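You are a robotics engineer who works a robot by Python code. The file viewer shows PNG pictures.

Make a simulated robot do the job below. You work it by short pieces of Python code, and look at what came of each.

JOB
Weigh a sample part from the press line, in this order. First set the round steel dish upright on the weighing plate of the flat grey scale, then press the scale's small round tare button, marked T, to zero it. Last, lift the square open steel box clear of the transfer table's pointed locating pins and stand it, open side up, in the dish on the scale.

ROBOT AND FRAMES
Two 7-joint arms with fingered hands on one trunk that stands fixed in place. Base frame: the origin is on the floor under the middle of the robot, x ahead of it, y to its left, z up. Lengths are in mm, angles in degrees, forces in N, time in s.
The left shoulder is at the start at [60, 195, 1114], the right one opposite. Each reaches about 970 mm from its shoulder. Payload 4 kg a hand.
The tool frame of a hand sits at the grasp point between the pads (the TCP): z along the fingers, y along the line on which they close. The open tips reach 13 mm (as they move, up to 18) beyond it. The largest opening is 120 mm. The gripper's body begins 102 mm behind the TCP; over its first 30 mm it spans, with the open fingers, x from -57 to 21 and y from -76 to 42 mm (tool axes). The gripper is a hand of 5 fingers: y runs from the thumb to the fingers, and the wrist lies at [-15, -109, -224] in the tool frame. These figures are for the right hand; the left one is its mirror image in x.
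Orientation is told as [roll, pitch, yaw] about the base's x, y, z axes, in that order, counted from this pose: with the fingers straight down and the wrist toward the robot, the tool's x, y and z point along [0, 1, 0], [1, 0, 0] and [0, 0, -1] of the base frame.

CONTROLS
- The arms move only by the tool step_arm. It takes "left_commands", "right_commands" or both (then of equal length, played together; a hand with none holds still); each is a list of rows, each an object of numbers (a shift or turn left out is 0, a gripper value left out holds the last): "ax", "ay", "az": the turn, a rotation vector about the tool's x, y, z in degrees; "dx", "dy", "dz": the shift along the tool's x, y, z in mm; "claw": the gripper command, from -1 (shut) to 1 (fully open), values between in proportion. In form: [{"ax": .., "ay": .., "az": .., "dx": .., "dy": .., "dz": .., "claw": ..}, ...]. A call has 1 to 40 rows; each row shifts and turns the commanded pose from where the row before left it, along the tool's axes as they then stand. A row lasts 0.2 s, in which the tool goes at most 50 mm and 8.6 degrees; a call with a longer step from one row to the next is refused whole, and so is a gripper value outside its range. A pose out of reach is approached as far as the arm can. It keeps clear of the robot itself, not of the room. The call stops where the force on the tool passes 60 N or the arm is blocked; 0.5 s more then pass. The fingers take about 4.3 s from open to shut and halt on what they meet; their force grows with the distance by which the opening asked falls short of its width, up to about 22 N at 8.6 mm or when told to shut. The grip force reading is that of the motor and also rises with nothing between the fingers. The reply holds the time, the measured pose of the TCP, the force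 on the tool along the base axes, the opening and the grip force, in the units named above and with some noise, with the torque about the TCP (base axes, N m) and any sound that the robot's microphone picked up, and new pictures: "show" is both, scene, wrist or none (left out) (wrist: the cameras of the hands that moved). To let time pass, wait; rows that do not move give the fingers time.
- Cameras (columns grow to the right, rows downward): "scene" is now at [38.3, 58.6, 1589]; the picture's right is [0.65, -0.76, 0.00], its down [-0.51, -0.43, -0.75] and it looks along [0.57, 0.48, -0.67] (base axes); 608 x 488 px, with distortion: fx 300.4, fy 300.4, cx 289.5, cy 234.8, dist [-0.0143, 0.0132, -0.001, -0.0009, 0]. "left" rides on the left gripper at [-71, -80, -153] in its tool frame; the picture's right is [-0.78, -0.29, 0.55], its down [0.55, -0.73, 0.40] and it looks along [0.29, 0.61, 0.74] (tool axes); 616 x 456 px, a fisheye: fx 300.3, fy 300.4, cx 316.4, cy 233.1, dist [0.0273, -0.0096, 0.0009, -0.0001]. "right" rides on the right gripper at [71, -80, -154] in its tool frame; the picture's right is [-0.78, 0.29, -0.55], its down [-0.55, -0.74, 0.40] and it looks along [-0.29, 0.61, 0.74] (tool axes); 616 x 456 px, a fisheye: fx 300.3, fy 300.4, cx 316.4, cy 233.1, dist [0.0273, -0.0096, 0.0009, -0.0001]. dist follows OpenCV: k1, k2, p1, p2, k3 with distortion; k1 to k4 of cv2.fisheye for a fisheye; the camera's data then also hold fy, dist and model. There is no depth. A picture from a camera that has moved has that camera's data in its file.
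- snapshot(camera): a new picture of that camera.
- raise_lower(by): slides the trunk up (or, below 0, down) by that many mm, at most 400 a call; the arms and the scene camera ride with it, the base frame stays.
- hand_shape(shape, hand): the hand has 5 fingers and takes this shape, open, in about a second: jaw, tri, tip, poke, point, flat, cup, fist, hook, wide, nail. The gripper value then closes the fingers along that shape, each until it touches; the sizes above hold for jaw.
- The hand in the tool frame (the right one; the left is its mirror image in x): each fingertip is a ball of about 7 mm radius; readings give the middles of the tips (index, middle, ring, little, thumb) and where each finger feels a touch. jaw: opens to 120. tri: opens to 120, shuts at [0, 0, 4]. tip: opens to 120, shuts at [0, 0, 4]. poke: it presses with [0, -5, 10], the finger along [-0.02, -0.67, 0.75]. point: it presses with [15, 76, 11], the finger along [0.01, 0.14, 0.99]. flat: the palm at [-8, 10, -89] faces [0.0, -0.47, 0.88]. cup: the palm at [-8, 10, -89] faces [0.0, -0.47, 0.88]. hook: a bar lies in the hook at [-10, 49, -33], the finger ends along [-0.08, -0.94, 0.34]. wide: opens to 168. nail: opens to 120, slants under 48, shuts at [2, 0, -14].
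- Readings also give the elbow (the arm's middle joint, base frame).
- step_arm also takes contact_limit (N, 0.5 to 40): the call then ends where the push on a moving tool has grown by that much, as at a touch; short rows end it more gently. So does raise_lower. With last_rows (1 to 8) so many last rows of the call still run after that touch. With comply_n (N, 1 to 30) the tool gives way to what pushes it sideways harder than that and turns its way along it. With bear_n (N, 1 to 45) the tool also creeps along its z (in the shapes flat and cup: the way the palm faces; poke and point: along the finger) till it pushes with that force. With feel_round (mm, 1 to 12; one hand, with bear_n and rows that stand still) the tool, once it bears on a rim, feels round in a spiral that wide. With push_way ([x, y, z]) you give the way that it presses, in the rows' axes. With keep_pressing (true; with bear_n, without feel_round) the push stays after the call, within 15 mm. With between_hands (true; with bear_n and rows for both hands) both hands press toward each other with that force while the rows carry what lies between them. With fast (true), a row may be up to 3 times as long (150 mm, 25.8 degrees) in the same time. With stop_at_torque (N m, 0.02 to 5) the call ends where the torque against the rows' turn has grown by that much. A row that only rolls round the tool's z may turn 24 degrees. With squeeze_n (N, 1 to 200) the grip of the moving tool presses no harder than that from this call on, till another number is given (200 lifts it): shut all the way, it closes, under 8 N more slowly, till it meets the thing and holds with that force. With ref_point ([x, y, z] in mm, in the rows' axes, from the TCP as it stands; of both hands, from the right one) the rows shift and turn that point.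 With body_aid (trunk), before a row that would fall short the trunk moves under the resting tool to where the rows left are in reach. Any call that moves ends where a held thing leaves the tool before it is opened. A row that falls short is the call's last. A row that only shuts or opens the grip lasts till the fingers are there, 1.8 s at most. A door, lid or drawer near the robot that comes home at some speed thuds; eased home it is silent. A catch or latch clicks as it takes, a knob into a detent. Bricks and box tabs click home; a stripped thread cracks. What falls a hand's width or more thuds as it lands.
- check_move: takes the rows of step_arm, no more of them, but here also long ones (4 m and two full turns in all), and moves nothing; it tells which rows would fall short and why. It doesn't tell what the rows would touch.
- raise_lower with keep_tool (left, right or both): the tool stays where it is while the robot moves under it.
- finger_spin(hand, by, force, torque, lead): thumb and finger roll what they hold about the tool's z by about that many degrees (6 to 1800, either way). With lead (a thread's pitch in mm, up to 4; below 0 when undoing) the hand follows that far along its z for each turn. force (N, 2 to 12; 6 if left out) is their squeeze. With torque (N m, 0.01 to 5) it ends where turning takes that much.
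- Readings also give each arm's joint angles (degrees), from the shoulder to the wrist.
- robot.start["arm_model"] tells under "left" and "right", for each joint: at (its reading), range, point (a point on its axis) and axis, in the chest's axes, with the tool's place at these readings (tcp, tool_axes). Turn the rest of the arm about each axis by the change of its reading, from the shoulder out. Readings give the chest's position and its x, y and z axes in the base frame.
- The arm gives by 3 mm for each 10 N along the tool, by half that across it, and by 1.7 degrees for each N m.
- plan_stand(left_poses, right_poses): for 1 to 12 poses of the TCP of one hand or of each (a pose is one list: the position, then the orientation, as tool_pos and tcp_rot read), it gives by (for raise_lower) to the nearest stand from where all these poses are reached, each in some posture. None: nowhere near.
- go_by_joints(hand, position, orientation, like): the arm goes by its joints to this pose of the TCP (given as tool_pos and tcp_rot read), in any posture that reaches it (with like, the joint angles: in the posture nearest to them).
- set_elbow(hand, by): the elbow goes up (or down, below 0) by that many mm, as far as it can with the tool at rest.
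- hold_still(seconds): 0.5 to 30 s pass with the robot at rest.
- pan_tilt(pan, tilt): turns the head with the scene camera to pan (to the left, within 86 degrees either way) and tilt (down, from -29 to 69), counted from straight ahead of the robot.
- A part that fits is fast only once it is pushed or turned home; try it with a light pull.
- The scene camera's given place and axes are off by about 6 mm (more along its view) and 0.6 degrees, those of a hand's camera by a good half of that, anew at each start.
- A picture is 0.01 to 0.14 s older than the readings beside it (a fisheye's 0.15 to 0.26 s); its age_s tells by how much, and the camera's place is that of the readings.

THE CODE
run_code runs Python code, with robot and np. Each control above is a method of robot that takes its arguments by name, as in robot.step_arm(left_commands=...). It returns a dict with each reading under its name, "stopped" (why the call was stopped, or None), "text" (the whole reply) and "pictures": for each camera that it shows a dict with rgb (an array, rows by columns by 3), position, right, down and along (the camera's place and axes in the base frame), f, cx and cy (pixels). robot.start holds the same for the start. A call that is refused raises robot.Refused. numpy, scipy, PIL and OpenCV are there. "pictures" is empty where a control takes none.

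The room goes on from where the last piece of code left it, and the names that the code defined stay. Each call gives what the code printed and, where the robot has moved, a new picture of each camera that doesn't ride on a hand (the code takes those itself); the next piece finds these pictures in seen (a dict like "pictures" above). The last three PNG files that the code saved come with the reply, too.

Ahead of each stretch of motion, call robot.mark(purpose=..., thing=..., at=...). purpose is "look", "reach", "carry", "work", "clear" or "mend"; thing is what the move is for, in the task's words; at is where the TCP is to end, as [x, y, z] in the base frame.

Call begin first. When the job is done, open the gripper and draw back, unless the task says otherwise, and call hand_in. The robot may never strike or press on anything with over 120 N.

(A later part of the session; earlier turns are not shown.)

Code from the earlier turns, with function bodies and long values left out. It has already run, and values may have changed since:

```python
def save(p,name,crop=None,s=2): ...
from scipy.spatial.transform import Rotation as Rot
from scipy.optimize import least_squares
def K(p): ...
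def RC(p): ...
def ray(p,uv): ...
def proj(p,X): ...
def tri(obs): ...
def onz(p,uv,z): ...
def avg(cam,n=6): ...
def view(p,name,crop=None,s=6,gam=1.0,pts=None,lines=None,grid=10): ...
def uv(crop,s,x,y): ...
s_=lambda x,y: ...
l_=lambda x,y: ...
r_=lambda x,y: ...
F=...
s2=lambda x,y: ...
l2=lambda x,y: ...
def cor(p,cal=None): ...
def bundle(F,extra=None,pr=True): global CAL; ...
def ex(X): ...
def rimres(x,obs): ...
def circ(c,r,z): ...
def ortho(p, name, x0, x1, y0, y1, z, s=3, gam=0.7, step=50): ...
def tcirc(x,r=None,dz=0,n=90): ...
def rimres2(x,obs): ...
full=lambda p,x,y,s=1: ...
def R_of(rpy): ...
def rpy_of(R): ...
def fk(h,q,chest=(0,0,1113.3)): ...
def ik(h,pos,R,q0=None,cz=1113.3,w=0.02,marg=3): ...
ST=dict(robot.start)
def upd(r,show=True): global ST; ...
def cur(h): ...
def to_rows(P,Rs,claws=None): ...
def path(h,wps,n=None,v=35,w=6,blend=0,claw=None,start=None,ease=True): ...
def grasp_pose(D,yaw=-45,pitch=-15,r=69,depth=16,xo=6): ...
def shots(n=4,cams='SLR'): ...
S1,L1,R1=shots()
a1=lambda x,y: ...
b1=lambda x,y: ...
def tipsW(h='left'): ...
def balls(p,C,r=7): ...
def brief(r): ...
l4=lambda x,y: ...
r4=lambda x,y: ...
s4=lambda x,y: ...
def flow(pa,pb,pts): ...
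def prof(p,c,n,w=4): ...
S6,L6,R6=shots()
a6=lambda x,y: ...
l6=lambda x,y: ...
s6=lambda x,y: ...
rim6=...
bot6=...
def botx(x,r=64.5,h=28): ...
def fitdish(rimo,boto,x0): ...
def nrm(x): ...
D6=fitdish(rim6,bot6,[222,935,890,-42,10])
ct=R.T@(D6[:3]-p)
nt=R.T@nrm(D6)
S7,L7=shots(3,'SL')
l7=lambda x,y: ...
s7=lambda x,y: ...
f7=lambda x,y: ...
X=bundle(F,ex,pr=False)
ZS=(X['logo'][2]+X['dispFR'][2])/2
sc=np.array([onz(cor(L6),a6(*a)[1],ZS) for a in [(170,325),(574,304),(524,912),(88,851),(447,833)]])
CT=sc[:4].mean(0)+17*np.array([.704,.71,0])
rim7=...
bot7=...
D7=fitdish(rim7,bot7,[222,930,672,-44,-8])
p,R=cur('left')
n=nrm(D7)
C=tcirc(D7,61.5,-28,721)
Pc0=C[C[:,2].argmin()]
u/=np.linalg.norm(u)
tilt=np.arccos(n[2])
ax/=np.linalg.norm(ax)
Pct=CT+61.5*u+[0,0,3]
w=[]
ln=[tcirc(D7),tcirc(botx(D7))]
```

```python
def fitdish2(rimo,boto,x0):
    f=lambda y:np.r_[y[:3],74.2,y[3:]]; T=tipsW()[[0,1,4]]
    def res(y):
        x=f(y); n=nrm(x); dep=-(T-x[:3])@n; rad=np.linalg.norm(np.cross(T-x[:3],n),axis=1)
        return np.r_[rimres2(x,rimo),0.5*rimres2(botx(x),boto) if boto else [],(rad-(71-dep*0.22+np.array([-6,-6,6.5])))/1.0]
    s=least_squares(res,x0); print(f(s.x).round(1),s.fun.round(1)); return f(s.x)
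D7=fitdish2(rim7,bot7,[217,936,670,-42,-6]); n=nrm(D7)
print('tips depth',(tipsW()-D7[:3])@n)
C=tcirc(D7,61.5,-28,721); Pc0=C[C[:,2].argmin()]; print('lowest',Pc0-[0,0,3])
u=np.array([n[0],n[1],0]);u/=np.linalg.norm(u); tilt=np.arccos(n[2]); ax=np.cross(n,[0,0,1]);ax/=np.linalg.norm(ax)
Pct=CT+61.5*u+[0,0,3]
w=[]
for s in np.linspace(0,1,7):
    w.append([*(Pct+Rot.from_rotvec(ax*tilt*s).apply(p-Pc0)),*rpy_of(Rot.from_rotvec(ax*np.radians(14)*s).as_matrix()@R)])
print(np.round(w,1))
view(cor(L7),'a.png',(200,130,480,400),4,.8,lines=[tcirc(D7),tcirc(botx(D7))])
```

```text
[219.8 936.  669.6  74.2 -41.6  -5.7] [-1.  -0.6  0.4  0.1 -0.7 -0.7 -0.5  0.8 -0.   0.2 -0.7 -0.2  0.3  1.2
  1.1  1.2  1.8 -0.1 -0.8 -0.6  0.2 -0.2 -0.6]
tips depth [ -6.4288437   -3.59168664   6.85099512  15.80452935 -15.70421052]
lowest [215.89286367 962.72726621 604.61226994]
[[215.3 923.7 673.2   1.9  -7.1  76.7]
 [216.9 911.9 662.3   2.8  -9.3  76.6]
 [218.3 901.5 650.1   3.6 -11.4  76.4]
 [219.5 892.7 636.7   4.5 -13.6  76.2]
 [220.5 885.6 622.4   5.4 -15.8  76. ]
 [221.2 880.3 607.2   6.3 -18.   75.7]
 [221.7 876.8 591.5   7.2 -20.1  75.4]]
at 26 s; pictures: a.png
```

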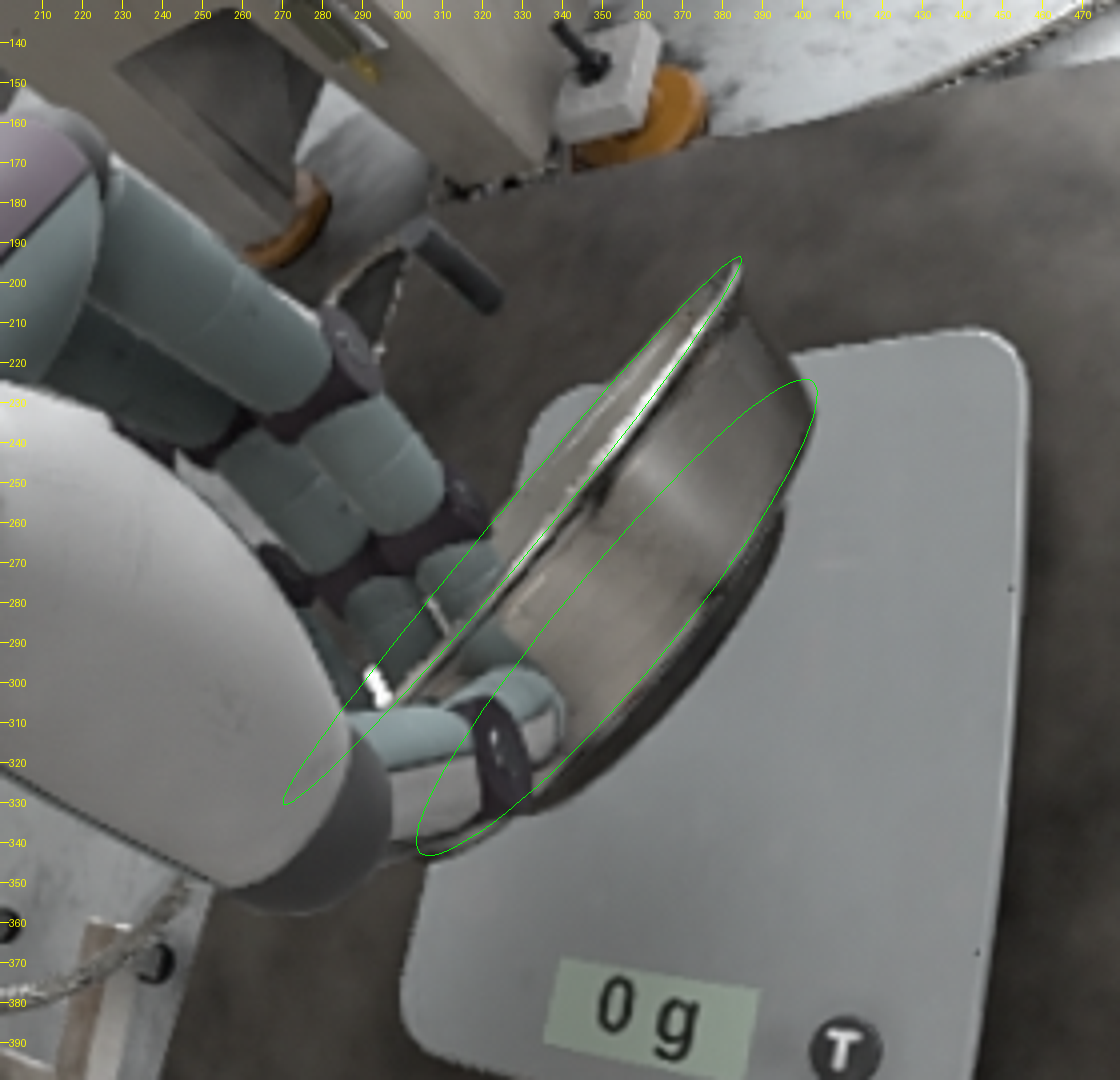

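```python
W=np.array(w)
w0=W[0].copy(); w0[2]+=8
ra=path('left',[w0],n=6); st=(path.last[0][-1],path.last[1][-1])
rb=path('left',list(W[:6]),n=11,blend=2,start=st)
robot.mark(purpose='carry',thing='round steel dish',at=[float(v) for v in W[-1,:3]])
r=brief(robot.step_arm(left_commands=ra+rb))
S8,L8=shots(3,'SL')
view(cor(L8),'a.png',(200,110,480,400),4,.8,lines=[circ(CT,63,ZS),circ(CT,74,ZS+31)]); view(cor(S8),'b.png',(65,220,195,340),8,.7,lines=[circ(CT,63,ZS),circ(CT,74,ZS+31)])
```

```text
t: 29.9
left_tool_pos: [220.5, 879.9, 606.8]
left_tcp_rot: [6.2, -18.2, 76.1]
left_contact_force: [0.1, -1.7, -0.9]
left_ft_torque: [-0.01, 0.02, 0.04]
left_opening: 0.0
left_grip_force: 22.1
left_shape: jaw
left_fingertips: [[-6.1, 3.2, 2.8], [10.9, 2.8, 2.6], [26.6, 6.9, -1.4], [42.1, 2.0, -16.1], [-1.1, -9.4, 4.3]]
left_touch: [[-7.8, -1.0, 2.9], [12.8, -0.6, 3.8], [28.3, 2.0, -1.5], -, [0.2, -4.9, 3.6]]
left_joint angles: [60.0, 36.9, -13.8, 88.2, 28.6, -20.2, -25.9]
left_elbow: [172.7, 483.8, 1067.0]
left joints allow a turn about the tool's z of: [40.0, -20.0]
trunk travel left (down, up): [-316.0, 274.0]
chest position: [0.7, 0.0, 894.2] 
stopped: None
at 30 s; pictures: scene, a.png, b.png
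```

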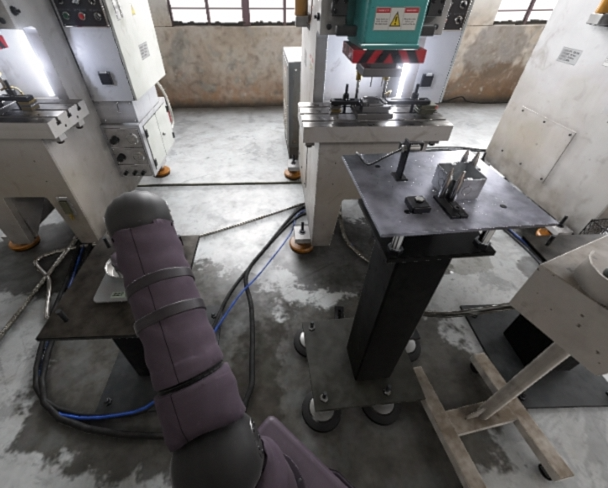

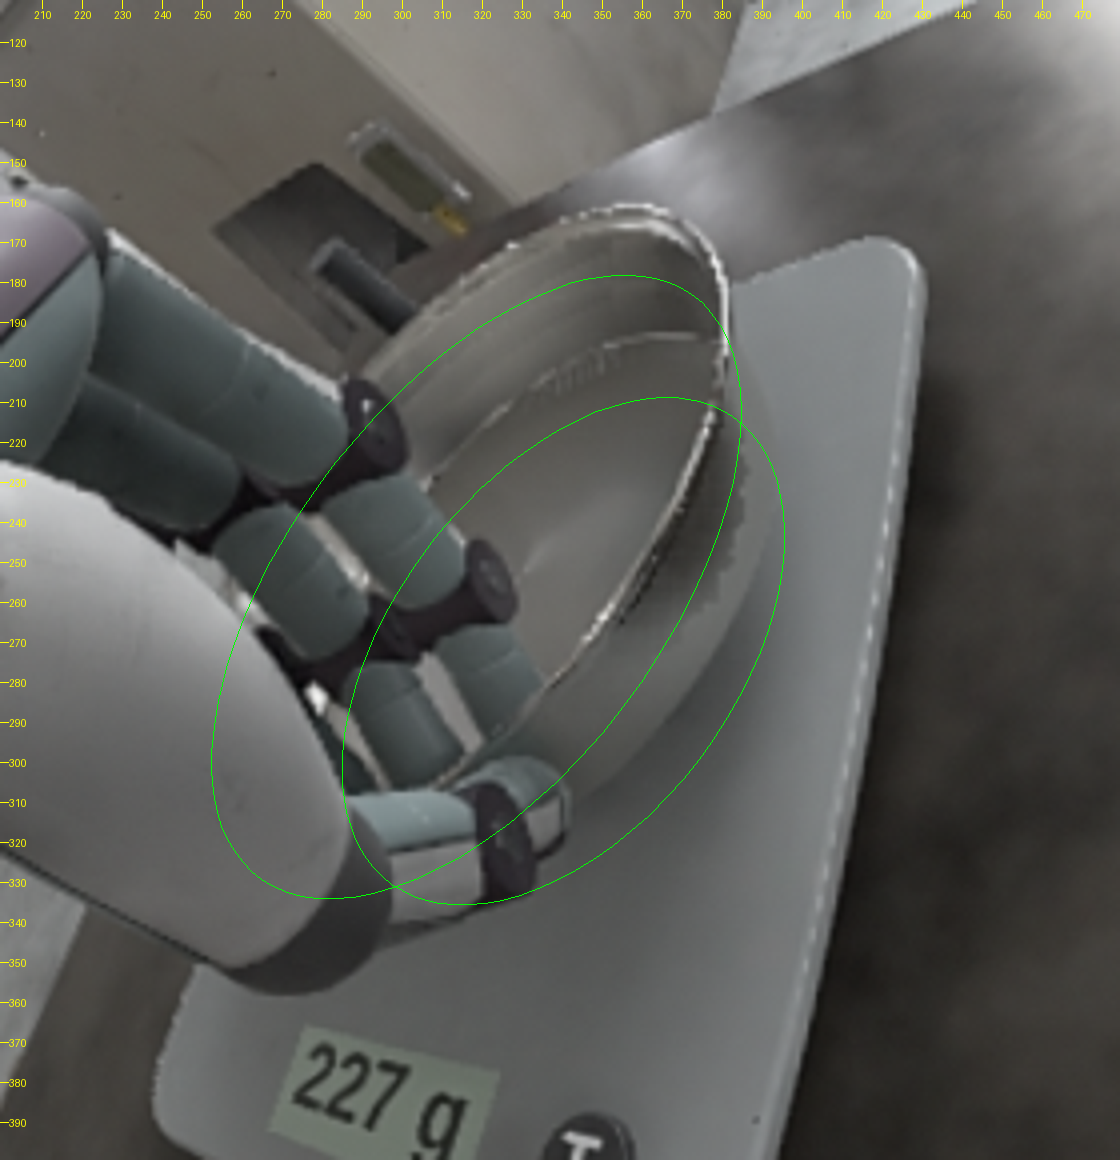

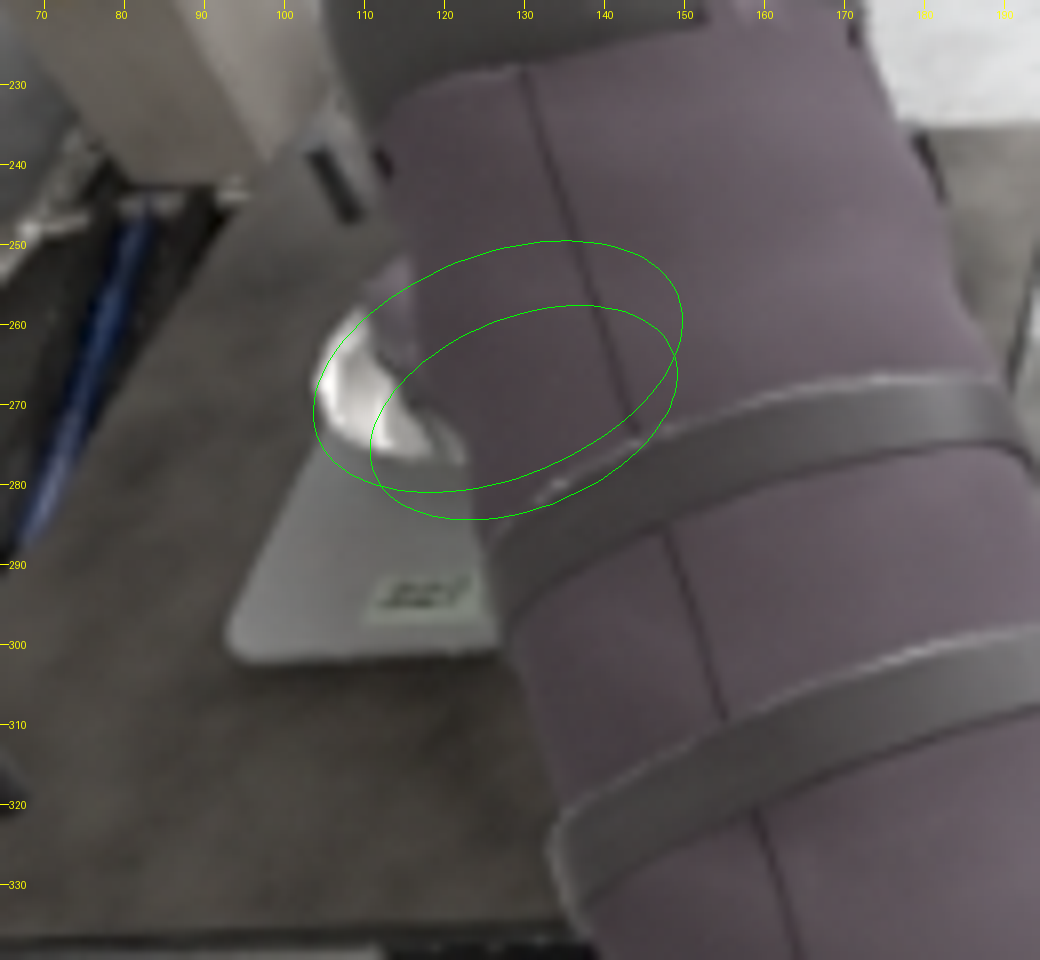

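```python
l8=lambda x,y:(L8,uv((200,110),4,x,y)); s8=lambda x,y:(S8,uv((65,220),8,x,y))
rim8=[l8(*a) for a in [(365,357),(430,300),(510,243),(580,212),(640,203),(700,228),(727,290),(727,360),(706,450),(665,530),(605,625),(545,697),(450,778)]]+[s8(*a) for a in [(313,370),(350,312)]]
bot8=[l8(*a) for a in [(770,480),(765,550),(735,630),(680,710),(600,785)]]
D8=fitdish2(rim8,bot8,[225,948,610,-6,0]); n=nrm(D8); print('tilt',np.degrees(np.arccos(n[2])),'bottom z',tcirc(D8,61.5,-31)[:,2].min(),tcirc(D8,61.5,-31)[:,2].max(),'tips',(tipsW()-D8[:3])@n)
print('btn',proj(cor(L8),X['btn']),l8(587,1155)[1],'disp',proj(cor(L8),X['dispFR']),l8(502,1073)[1])
view(cor(L8),'a.png',(200,110,480,456),3.4,.8,lines=[tcirc(D8),tcirc(botx(D8)),sc[[0,1,2,3,0]]],pts=[X['btn'],X['dispFR']])
```

```text
[ 2.335e+02  9.451e+02  6.127e+02  7.420e+01 -7.000e-01 -4.000e-01] [ 0.6 -0.3 -0.2 -0.1  0.3  0.4 -0.3 -0.3  0.4 -0.5 -0.2  0.  -0.3  1.3
  0.2 -0.7  0.7  1.3  1.2  0.7 -0.2  0.3 -0.5]
tilt 0.7975325632124891 bottom z 580.829039042471 582.5407498448504 tips [ -8.88938391  -6.93889938  -0.11032878  13.85378866 -13.80449158]
btn [345.65219898 399.35807841] [346.25 398.25] disp [326.3548371  377.06133774] [325.   377.75]
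at 30 s; pictures: a.png
```

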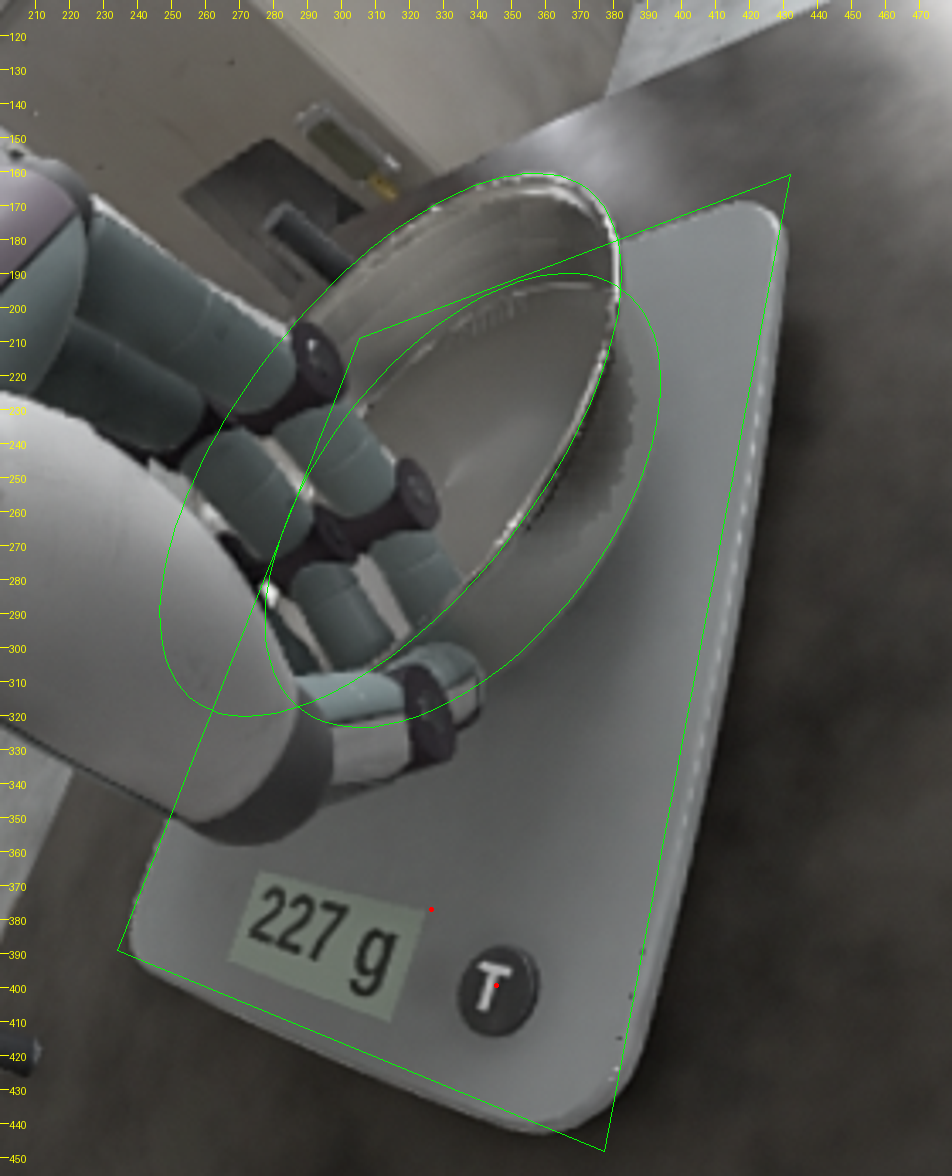

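```python
p,R=cur('left')
robot.mark(purpose='carry',thing='round steel dish',at=[float(v) for v in p-[0,0,4]])
r=brief(robot.step_arm(left_commands=path('left',[[*(p+[0,-1,-10]),*rpy_of(R)]],n=8,ease=False),contact_limit=2.5))
S9,L9=shots(3,'SL')
view(cor(L9),'a.png',(200,110,480,456),3.4,.8,lines=[circ(D8,74.2,610)],pts=[X['btn'],X['dispFR']])
```

```text
t: 31.7
left_tool_pos: [222.4, 880.5, 603.1]
left_tcp_rot: [6.1, -18.1, 76.0]
left_contact_force: [-0.2, 0.2, -0.6]
left_ft_torque: [0.0, -0.03, -0.06]
left_opening: 0.0
left_grip_force: 22.3
left_shape: jaw
left_fingertips: [[-5.0, 4.2, 4.5], [11.0, 4.3, 3.4], [28.5, 7.5, -0.7], [42.1, 2.0, -16.1], [-0.3, -10.1, 5.0]]
left_touch: [[-5.7, 0.4, 4.2], [13.9, -1.2, 4.5], [29.4, 1.9, -0.7], -, [0.5, -4.0, 3.9]]
left_joint angles: [60.5, 37.2, -13.2, 88.3, 27.9, -20.7, -25.4]
left_elbow: [173.1, 487.7, 1062.7]
left joints allow a turn about the tool's z of: [40.0, -20.0]
trunk travel left (down, up): [-316.0, 274.0]
chest position: [0.7, -0.1, 894.1]
stopped in row 6 (left hand): the force on the tool changed by as much as was asked; the commanded pose now lies on the row's line, as far along as the tool got 
stopped: stopped in row 6 (left hand): the force on the tool changed by as much as was asked; the commanded pose now lies on the row's line, as far along as the tool got
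at 32 s; pictures: scene, a.png
```

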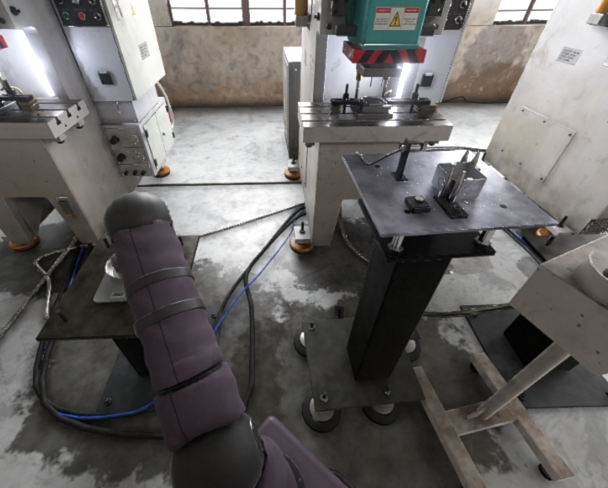

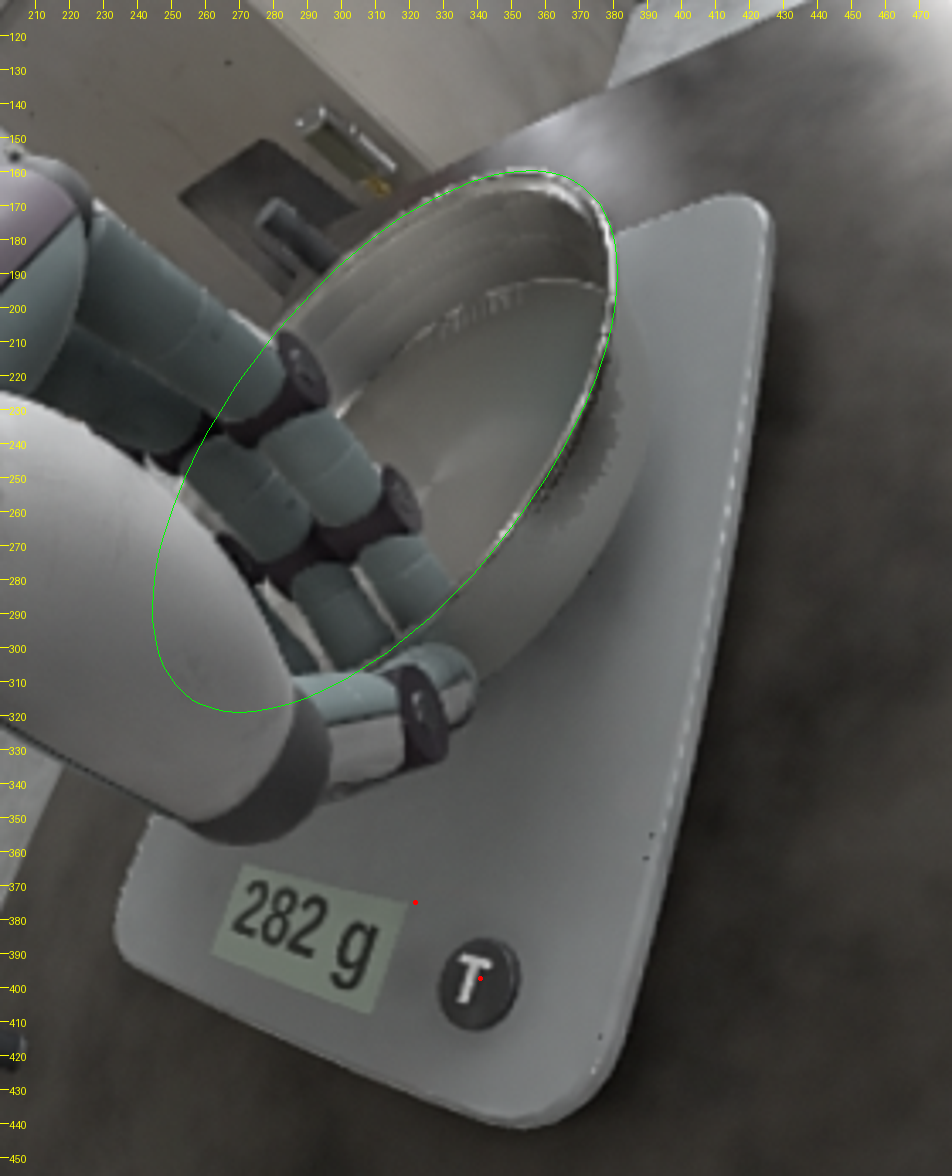

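```python
p,R=cur('left'); B=X['btn'].copy()
Rp=R_of([0,0,80]); TIP=np.array([-15,76,11.]); press=B-Rp@TIP; print(press)
hov=press+[4,10,70]
up=path('left',[[*(p+[-2,-6,42]),*rpy_of(R)],[*hov,0,0,80]],v=18,w=4,blend=8)
print(robot.check_move(left_commands=up)['text'])
robot.mark(purpose='clear',thing='round steel dish',at=[float(v) for v in hov])
r=brief(robot.step_arm(left_commands=[{'claw':-0.55}]+up))
if r['stopped'] is None:
    robot.mark(purpose='reach',thing='tare button',at=[float(v) for v in press])
    r=brief(robot.hand_shape(shape='point',hand='left'))
S10,L10=shots(3,'SL')
view(cor(L10),'a.png',None,2,.8,lines=[circ(D8,74.2,610)]+balls(cor(L10),tipsW()),pts=[X['btn'],X['dispFR'],X['pNR']],grid=50)
```

```text
[161.94520886 760.88650206 581.92962324]
every row is in reach
left fingertips at the last pose, as now bent (base frame): [[171.0, 774.0, 647.0], [155.0, 777.0, 648.0], [139.0, 783.0, 652.0], [123.0, 780.0, 667.0], [163.0, 762.0, 647.0]]
t: 35.4
left_tool_pos: [165.5, 770.4, 651.0]
left_tcp_rot: [-0.1, -0.2, 79.8]
left_contact_force: [-0.4, 0.1, 0.6]
left_ft_torque: [-0.01, 0.02, 0.02]
left_opening: 28.0
left_grip_force: 0.1
left_shape: jaw
left_fingertips: [[-5.9, 20.3, 5.2], [10.4, 19.5, 4.1], [28.2, 20.7, 0.1], [43.1, 23.6, -15.5], [0.1, -22.1, 3.1]]
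left_joint angles: [50.7, 21.5, -28.5, 102.4, 34.7, 2.2, -27.6]
left_elbow: [146.6, 429.2, 1144.5]
left joints allow a turn about the tool's z of: [0.0, -170.0]
trunk travel left (down, up): [-316.0, 274.0]
chest position: [0.5, -0.3, 894.2] 
stopped: None
t: 37.0
left_tool_pos: [165.5, 770.2, 651.0]
left_tcp_rot: [0.0, -0.1, 79.8]
left_contact_force: [-0.4, 0.8, 0.1]
left_ft_torque: [0.0, 0.0, -0.02]
left_opening: 0.0
left_grip_force: 0.0
left_shape: point
left_fingertips: [[-15.3, 80.2, 3.4], [9.8, -12.9, -62.5], [23.5, -13.8, -71.4], [38.9, -13.6, -72.6], [-19.5, 50.7, -29.7]]
left_joint angles: [50.5, 21.5, -28.7, 102.4, 34.7, 2.2, -27.5]
left_elbow: [147.4, 427.7, 1141.5]
trunk travel left (down, up): [-316.0, 274.0]
chest position: [0.6, -0.2, 894.2] 
stopped: None
at 37 s; pictures: scene, a.png
```

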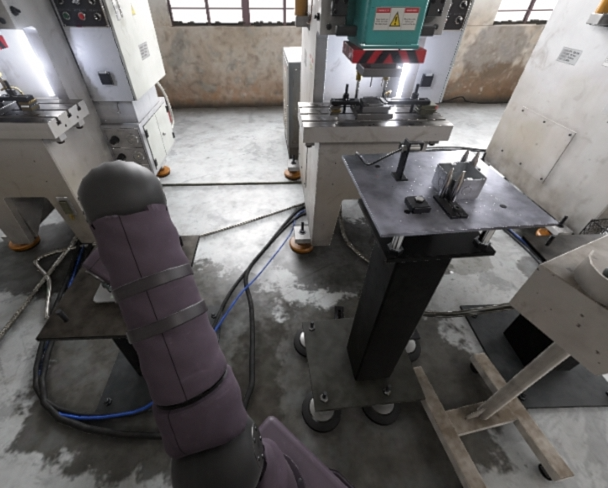

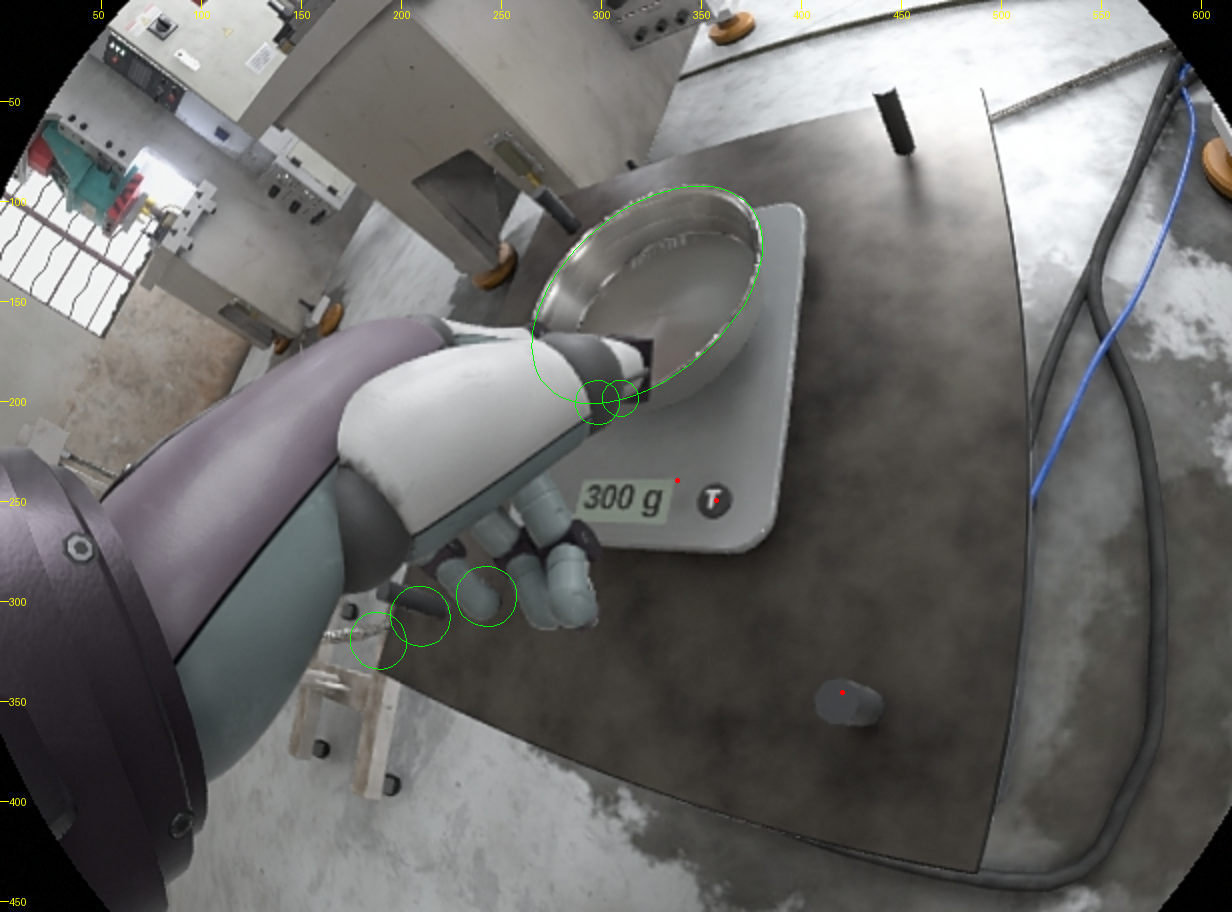

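```python
TIP=np.array([-15,77.5,11.]); press=B-Rp@TIP
robot.mark(purpose='reach',thing='tare button',at=[float(v) for v in press+[0,0,12]])
r=brief(robot.step_arm(left_commands=path('left',[[*(press+[0,0,12]),0,0,80]],v=18)))
S11,L11=shots(3,'SL'); print(tipsW(),B)
view(cor(L11),'a.png',(200,100,420,300),5,.8,lines=[circ(D8,74.2,610),circ(B,8.5,B[2])]+balls(cor(L11),tipsW()),pts=[X['dispFR'],X['pNR']])
```

```text
t: 38.8
left_tool_pos: [160.7, 760.3, 594.3]
left_tcp_rot: [-0.1, 0.1, 80.1]
left_contact_force: [0.6, 0.5, -0.1]
left_ft_torque: [0.0, -0.02, 0.02]
left_opening: 114.1
left_grip_force: 0.1
left_shape: point
left_fingertips: [[-15.0, 75.0, 4.3], [10.1, -11.0, -68.5], [24.4, -12.2, -75.4], [35.9, -11.9, -79.4], [-19.7, 46.0, -30.1]]
left_joint angles: [65.8, 25.5, -11.1, 103.7, 33.3, -6.0, -29.4]
left_elbow: [127.9, 458.6, 1119.8]
left joints allow a turn about the tool's z of: [220.0, -180.0]
trunk travel left (down, up): [-316.0, 274.0]
chest position: [0.5, -0.2, 894.2] 
stopped: None
[[188.37739097 831.59551591 589.89529336]
 [148.76196866 751.33859442 662.80136216]
 [134.45881171 752.62893843 669.67847738]
 [123.17596728 754.90969555 673.65787035]
 [187.97264112 802.28880521 624.35400612]] [189.91458666 833.12716862 570.92962324]
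at 39 s; pictures: scene, a.png
```

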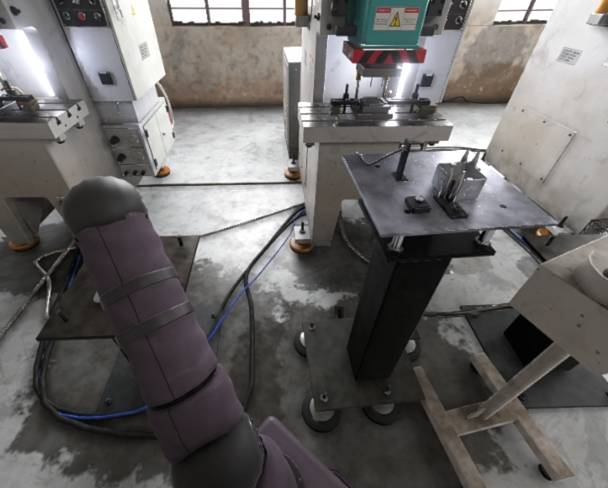

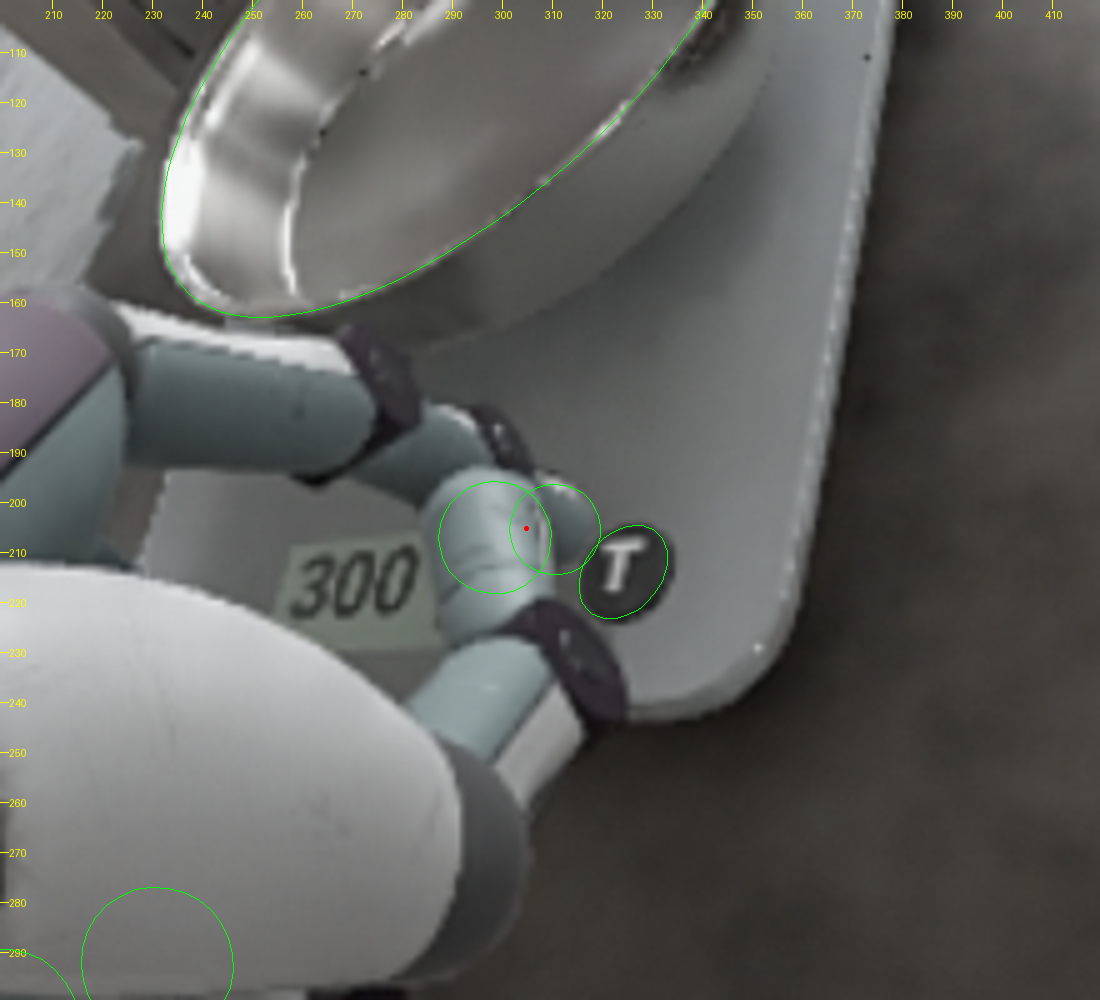

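```python
p,R=cur('left'); d=B-tipsW()[0]; d[2]=0
rows=path('left',[[*(p+d+[0,0,-8]),0,0,80]],n=2,ease=False)+[{'dz':1.5}]*8+[{'dz':-7}]*2
robot.mark(purpose='work',thing='tare button',at=[float(v) for v in p+d+[0,0,-14]])
r=brief(robot.step_arm(left_commands=rows,contact_limit=4,last_rows=2))
S12,L12=shots(3,'SL'); print(tipsW(),B)
view(cor(L12),'a.png',(200,100,420,300),5,.8,lines=[circ(D8,74.2,610),circ(B,8.5,B[2])])
```

```text
t: 42.5
left_tool_pos: [162.5, 760.4, 584.6]
left_tcp_rot: [-0.1, 0.1, 80.0]
left_contact_force: [1.1, -1.3, 0.2]
left_ft_torque: [0.02, 0.02, -0.02]
left_opening: 0.1
left_grip_force: 0.0
left_shape: point
left_fingertips: [[-14.5, 75.6, 4.9], [10.1, -11.0, -68.5], [24.4, -12.2, -75.4], [35.9, -11.9, -79.4], [-19.7, 46.0, -30.1]]
left_joint angles: [67.0, 26.9, -9.5, 103.1, 32.5, -7.0, -28.8]
left_elbow: [127.1, 466.0, 1109.9]
left joints allow a turn about the tool's z of: [220.0, -180.0]
a touch in row 11; it went on from row 12
trunk travel left (down, up): [-316.0, 274.0]
chest position: [0.5, -0.2, 894.1]
heard: click 
stopped: None
[[189.9144177  832.32359426 579.59337532]
 [150.54634625 751.45944385 653.10136216]
 [136.24546316 752.7747496  659.97847738]
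 [124.96661658 755.07519552 663.95787035]
 [189.84588383 802.34114154 614.65400612]] [189.91458666 833.12716862 570.92962324]
at 42 s; pictures: scene, a.png
```

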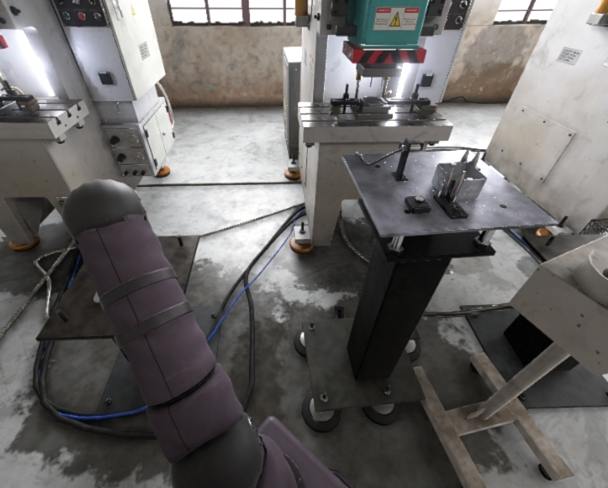

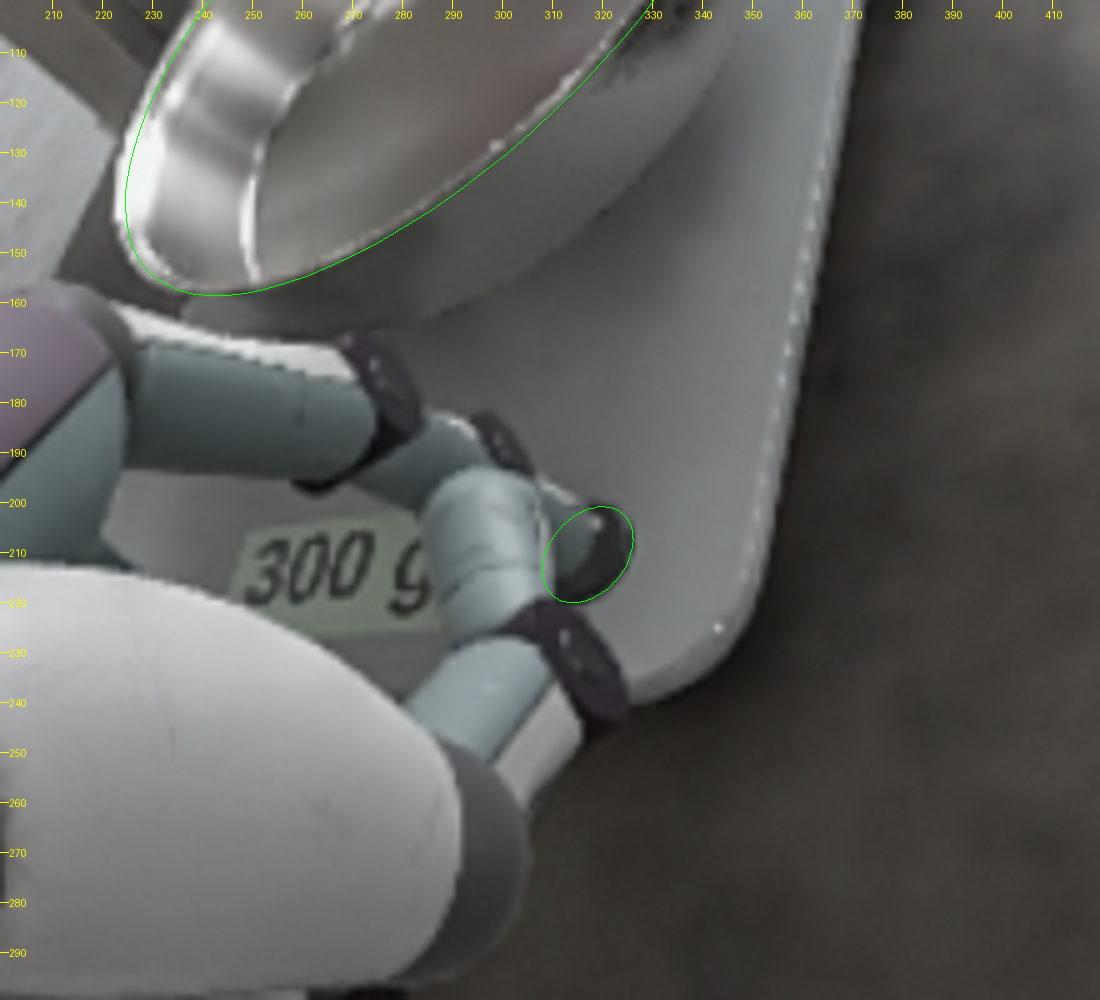

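```python
r=brief(robot.hold_still(seconds=1))
L13,=shots(3,'L')
view(cor(L13),'a.png',(200,100,420,300),5,.8,lines=[circ(D8,74.2,610),circ(B,8.5,B[2])])
```

```text
t: 43.5
left_tool_pos: [162.8, 760.2, 584.6]
left_tcp_rot: [-0.1, 0.1, 80.0]
left_contact_force: [-0.2, -0.4, -0.6]
left_mean force: [-0.17, -0.04, -0.02]
left_ft_torque: [0.01, 0.02, 0.02]
left_opening: 0.1
left_grip_force: 0.1
left_shape: point
left_fingertips: [[-14.1, 75.4, 3.7], [10.1, -11.0, -68.5], [24.4, -12.2, -75.4], [35.9, -11.9, -79.4], [-19.7, 46.0, -30.1]]
left_joint angles: [66.9, 26.9, -9.6, 103.1, 32.6, -7.0, -28.8]
left_elbow: [133.3, 465.0, 1110.4]
trunk travel left (down, up): [-316.0, 274.0]
chest position: [0.5, -0.2, 894.2] 
stopped: None
at 43 s; pictures: scene, a.png
```

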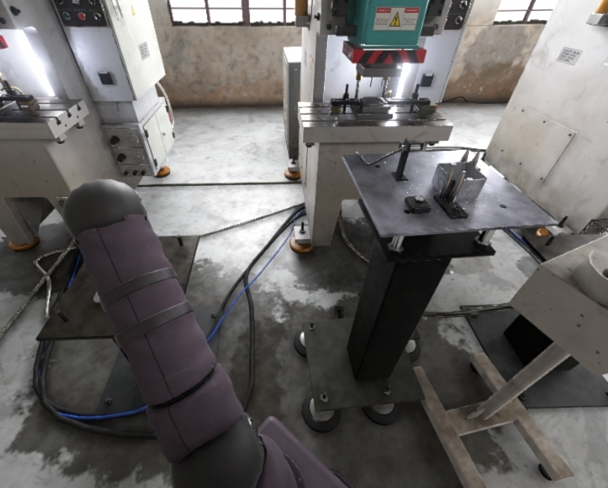

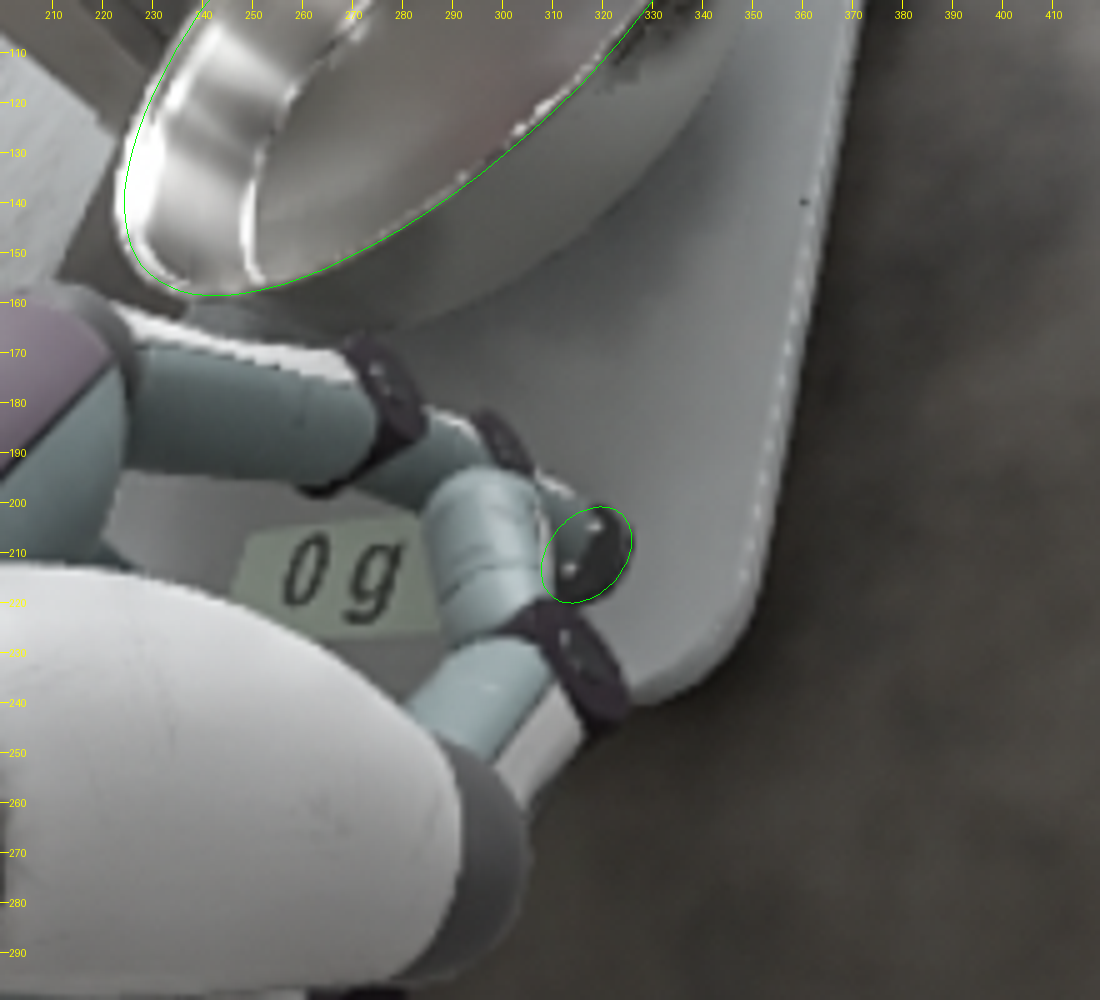

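```python
BC=(X['tabF']+X['tabN'])/2; v=X['tabF']-X['tabN']; byaw=np.degrees(np.arctan2(v[1],v[0])); print(BC,byaw)
Rb=R_of([0,0,byaw]); loc=lambda P:(Rb.T@(np.array(P)-BC)).round(1)
for k in ('pin1','pin2','pin3','pin4','barE1','barE2'): print(k,loc(X[k]))
se=tri([(cor(p),u) for p,u in [r_(441,283),l_(400,412),s_(500,235),(L1,uv((0,0),2,889,604))]]); print('sensor end',se,loc(se[0]))
for a in [(260,620),(400,800),(560,815),(850,622),(300,478),(520,345),(660,345),(840,492)]: print(loc(onz(cor(L1),a1(*a)[1],BC[2])))
bg=BC+[0,0,-14]
w=[[170,752,680,0,0,78],[300,650,980,0,0,65],[480,430,1160,0,0,52],[680,185,1160,0,0,byaw],[*(bg+[0,0,75]),0,0,byaw],[*bg,0,0,byaw]]
lr=path('left',w,v=42,blend=35); print(len(lr),robot.check_move(left_commands=lr)['text'])
q=ST['left_joint angles']
for p_,R_ in zip(*path.last):
    q,e,a=ik('left',p_,R_,q,cz=894); print(p_.round(0),q.round(0),round(e,1),fk('left',q,(0,0,894))[2][3].round(0))
R13,S13=shots(3,'RS')
view(cor(R13),'a.png',None,2,.8,grid=50); view(cor(S13),'b.png',(370,130,510,230),8,.7,pts=[se[0],X['pin1'],X['pin2'],X['pin3'],X['pin4'],X['tabF'],X['tabN']])
```

```text
[ 713.40799818  148.20241005 1051.82052729] 45.83214455165966
pin1 [ 47.5 -31.7 -26.9]
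pin2 [ 31.7 -47.  -26. ]
pin3 [-32.8  47.1 -25.4]
pin4 [-47.1  32.3 -25.6]
barE1 [ 49.9 102.1 -22.2]
barE2 [ 52.2  89.1 -24.8]
sensor end (array([ 709.7,  248. , 1075.5]), [[-0.3, -0.6], [0.9, 0.1], [-0.9, 0.2], [-2.5, -3.6]]) [ 72.2  69.  -23.7]
[-15.8  37.6   0. ]
[23.9 37.5  0. ]
[38.5 22.7  0. ]
[ 38.2 -23.3   0. ]
[-36.8  19.    0. ]
[-36.7 -22.    0. ]
[-20.8 -37.3   0. ]
[ 20.2 -37.    0. ]
32 every row is in reach
left fingertips at the last pose, as now bent (base frame): [[777.0, 192.0, 1028.0], [700.0, 147.0, 1102.0], [689.0, 156.0, 1109.0], [681.0, 165.0, 1114.0], [761.0, 168.0, 1063.0]]
[163. 760. 585.] [ 67.  27.  -9. 103.  33.  -7. -29.] 0.0 [ 129.  465. 1111.]
[164. 759. 598.] [ 65.  26. -12. 103.  33.  -5. -29.] 0.0 [ 131.  457. 1120.]
[166. 756. 625.] [ 58.  22. -19. 104.  34.  -2. -29.] 0.0 [ 137.  440. 1137.]
[171. 751. 665.] [ 45.  19. -32. 106.  32.   2. -26.] 0.0 [ 146.  413. 1159.]
[182. 743. 704.] [ 28.  16. -49. 108.  28.   6. -21.] 0.0 [ 153.  385. 1178.]
[196. 731. 740.] [  8.  15. -68. 109.  25.   9. -17.] 0.0 [ 158.  355. 1194.]
[212. 719. 776.] [-11.  16. -86. 109.  25.  14. -16.] 0.0 [ 165.  326. 1206.]
[227. 707. 812.] [ -25.   19. -100.  108.   28.   20.  -17.] 0.0 [ 174.  297. 1213.]
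[243. 695. 848.] [ -33.   23. -109.  107.   29.   26.  -17.] 0.0 [ 183.  270. 1218.]
[259. 683. 884.] [ -39.   26. -115.  104.   30.   32.  -17.] 0.0 [ 189.  247. 1220.]
[274. 670. 920.] [ -43.   29. -119.  102.   31.   37.  -16.] 0.0 [ 194.  227. 1221.]
[290. 656. 955.] [ -46.   31. -122.   98.   30.   43.  -15.] 0.0 [ 197.  209. 1221.]
[309. 638. 985.] [ -49.   34. -124.   96.   30.   48.  -13.] 0.0 [ 199.  192. 1220.]
[ 330.  613. 1009.] [ -52.   36. -126.   94.   31.   52.  -11.] 0.0 [ 202.  172. 1218.]
[ 352.  587. 1032.] [ -54.   39. -127.   92.   31.   55.   -9.] 0.0 [ 204.  153. 1215.]
[ 374.  560. 1054.] [ -56.   41. -127.   90.   31.   59.   -7.] 0.0 [ 205.  136. 1212.]
[ 396.  533. 1076.] [ -57.   43. -127.   86.   30.   63.   -4.] 0.0 [ 206.  124. 1209.]
[ 418.  506. 1098.] [ -58.   45. -126.   82.   30.   67.   -2.] 0.0 [ 207.  114. 1207.]
[ 440.  479. 1120.] [ -59.   46. -125.   78.   30.   71.    1.] 0.0 [ 208.  108. 1205.]
[ 462.  452. 1140.] [ -59.   46. -123.   72.   29.   74.    4.] 0.0 [ 211.  106. 1202.]
[ 486.  423. 1154.] [ -58.   47. -120.   67.   29.   78.    7.] 0.0 [ 216.  102. 1199.]
[ 511.  392. 1159.] [ -57.   49. -118.   64.   30.   80.   11.] 0.0 [ 224.   95. 1192.]
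[ 537.  361. 1160.] [ -56.   50. -115.   60.   31.   82.   14.] 0.0 [ 233.   89. 1185.]
[ 563.  329. 1160.] [ -54.   52. -112.   55.   31.   84.   18.] 0.0 [ 244.   85. 1176.]
[ 589.  297. 1160.] [ -52.   54. -109.   49.   32.   87.   22.] 0.0 [ 258.   85. 1167.]
[ 615.  265. 1160.] [ -48.   55. -106.   41.   33.   90.   27.] 0.0 [ 274.   91. 1157.]
[ 641.  233. 1160.] [ -42.   56. -101.   28.   33.   95.   33.] 0.0 [ 297.  107. 1143.]
[ 666.  203. 1156.] [-34.  52. -53.  14.  -7.  99.  44.] 0.3 [ 319.  133. 1127.]
[ 688.  176. 1142.] [-23.  49.  21.  21. -71. 102.  56.] 0.9 [ 319.  145. 1130.]
[ 705.  158. 1114.] [-22.  49.  20.  27. -70.  99.  61.] 0.0 [ 322.  149. 1128.]
[ 712.  150. 1078.] [-19.  43.  20.  45. -66.  93.  70.] 0.0 [ 307.  182. 1147.]
[ 713.  148. 1051.] [-17.  40.  19.  54. -65.  89.  75.] 0.0 [ 300.  198. 1155.]
[ 713.  148. 1038.] [-16.  39.  19.  58. -65.  87.  77.] 0.0 [ 297.  204. 1157.]
at 43 s; pictures: scene, a.png, b.png
```

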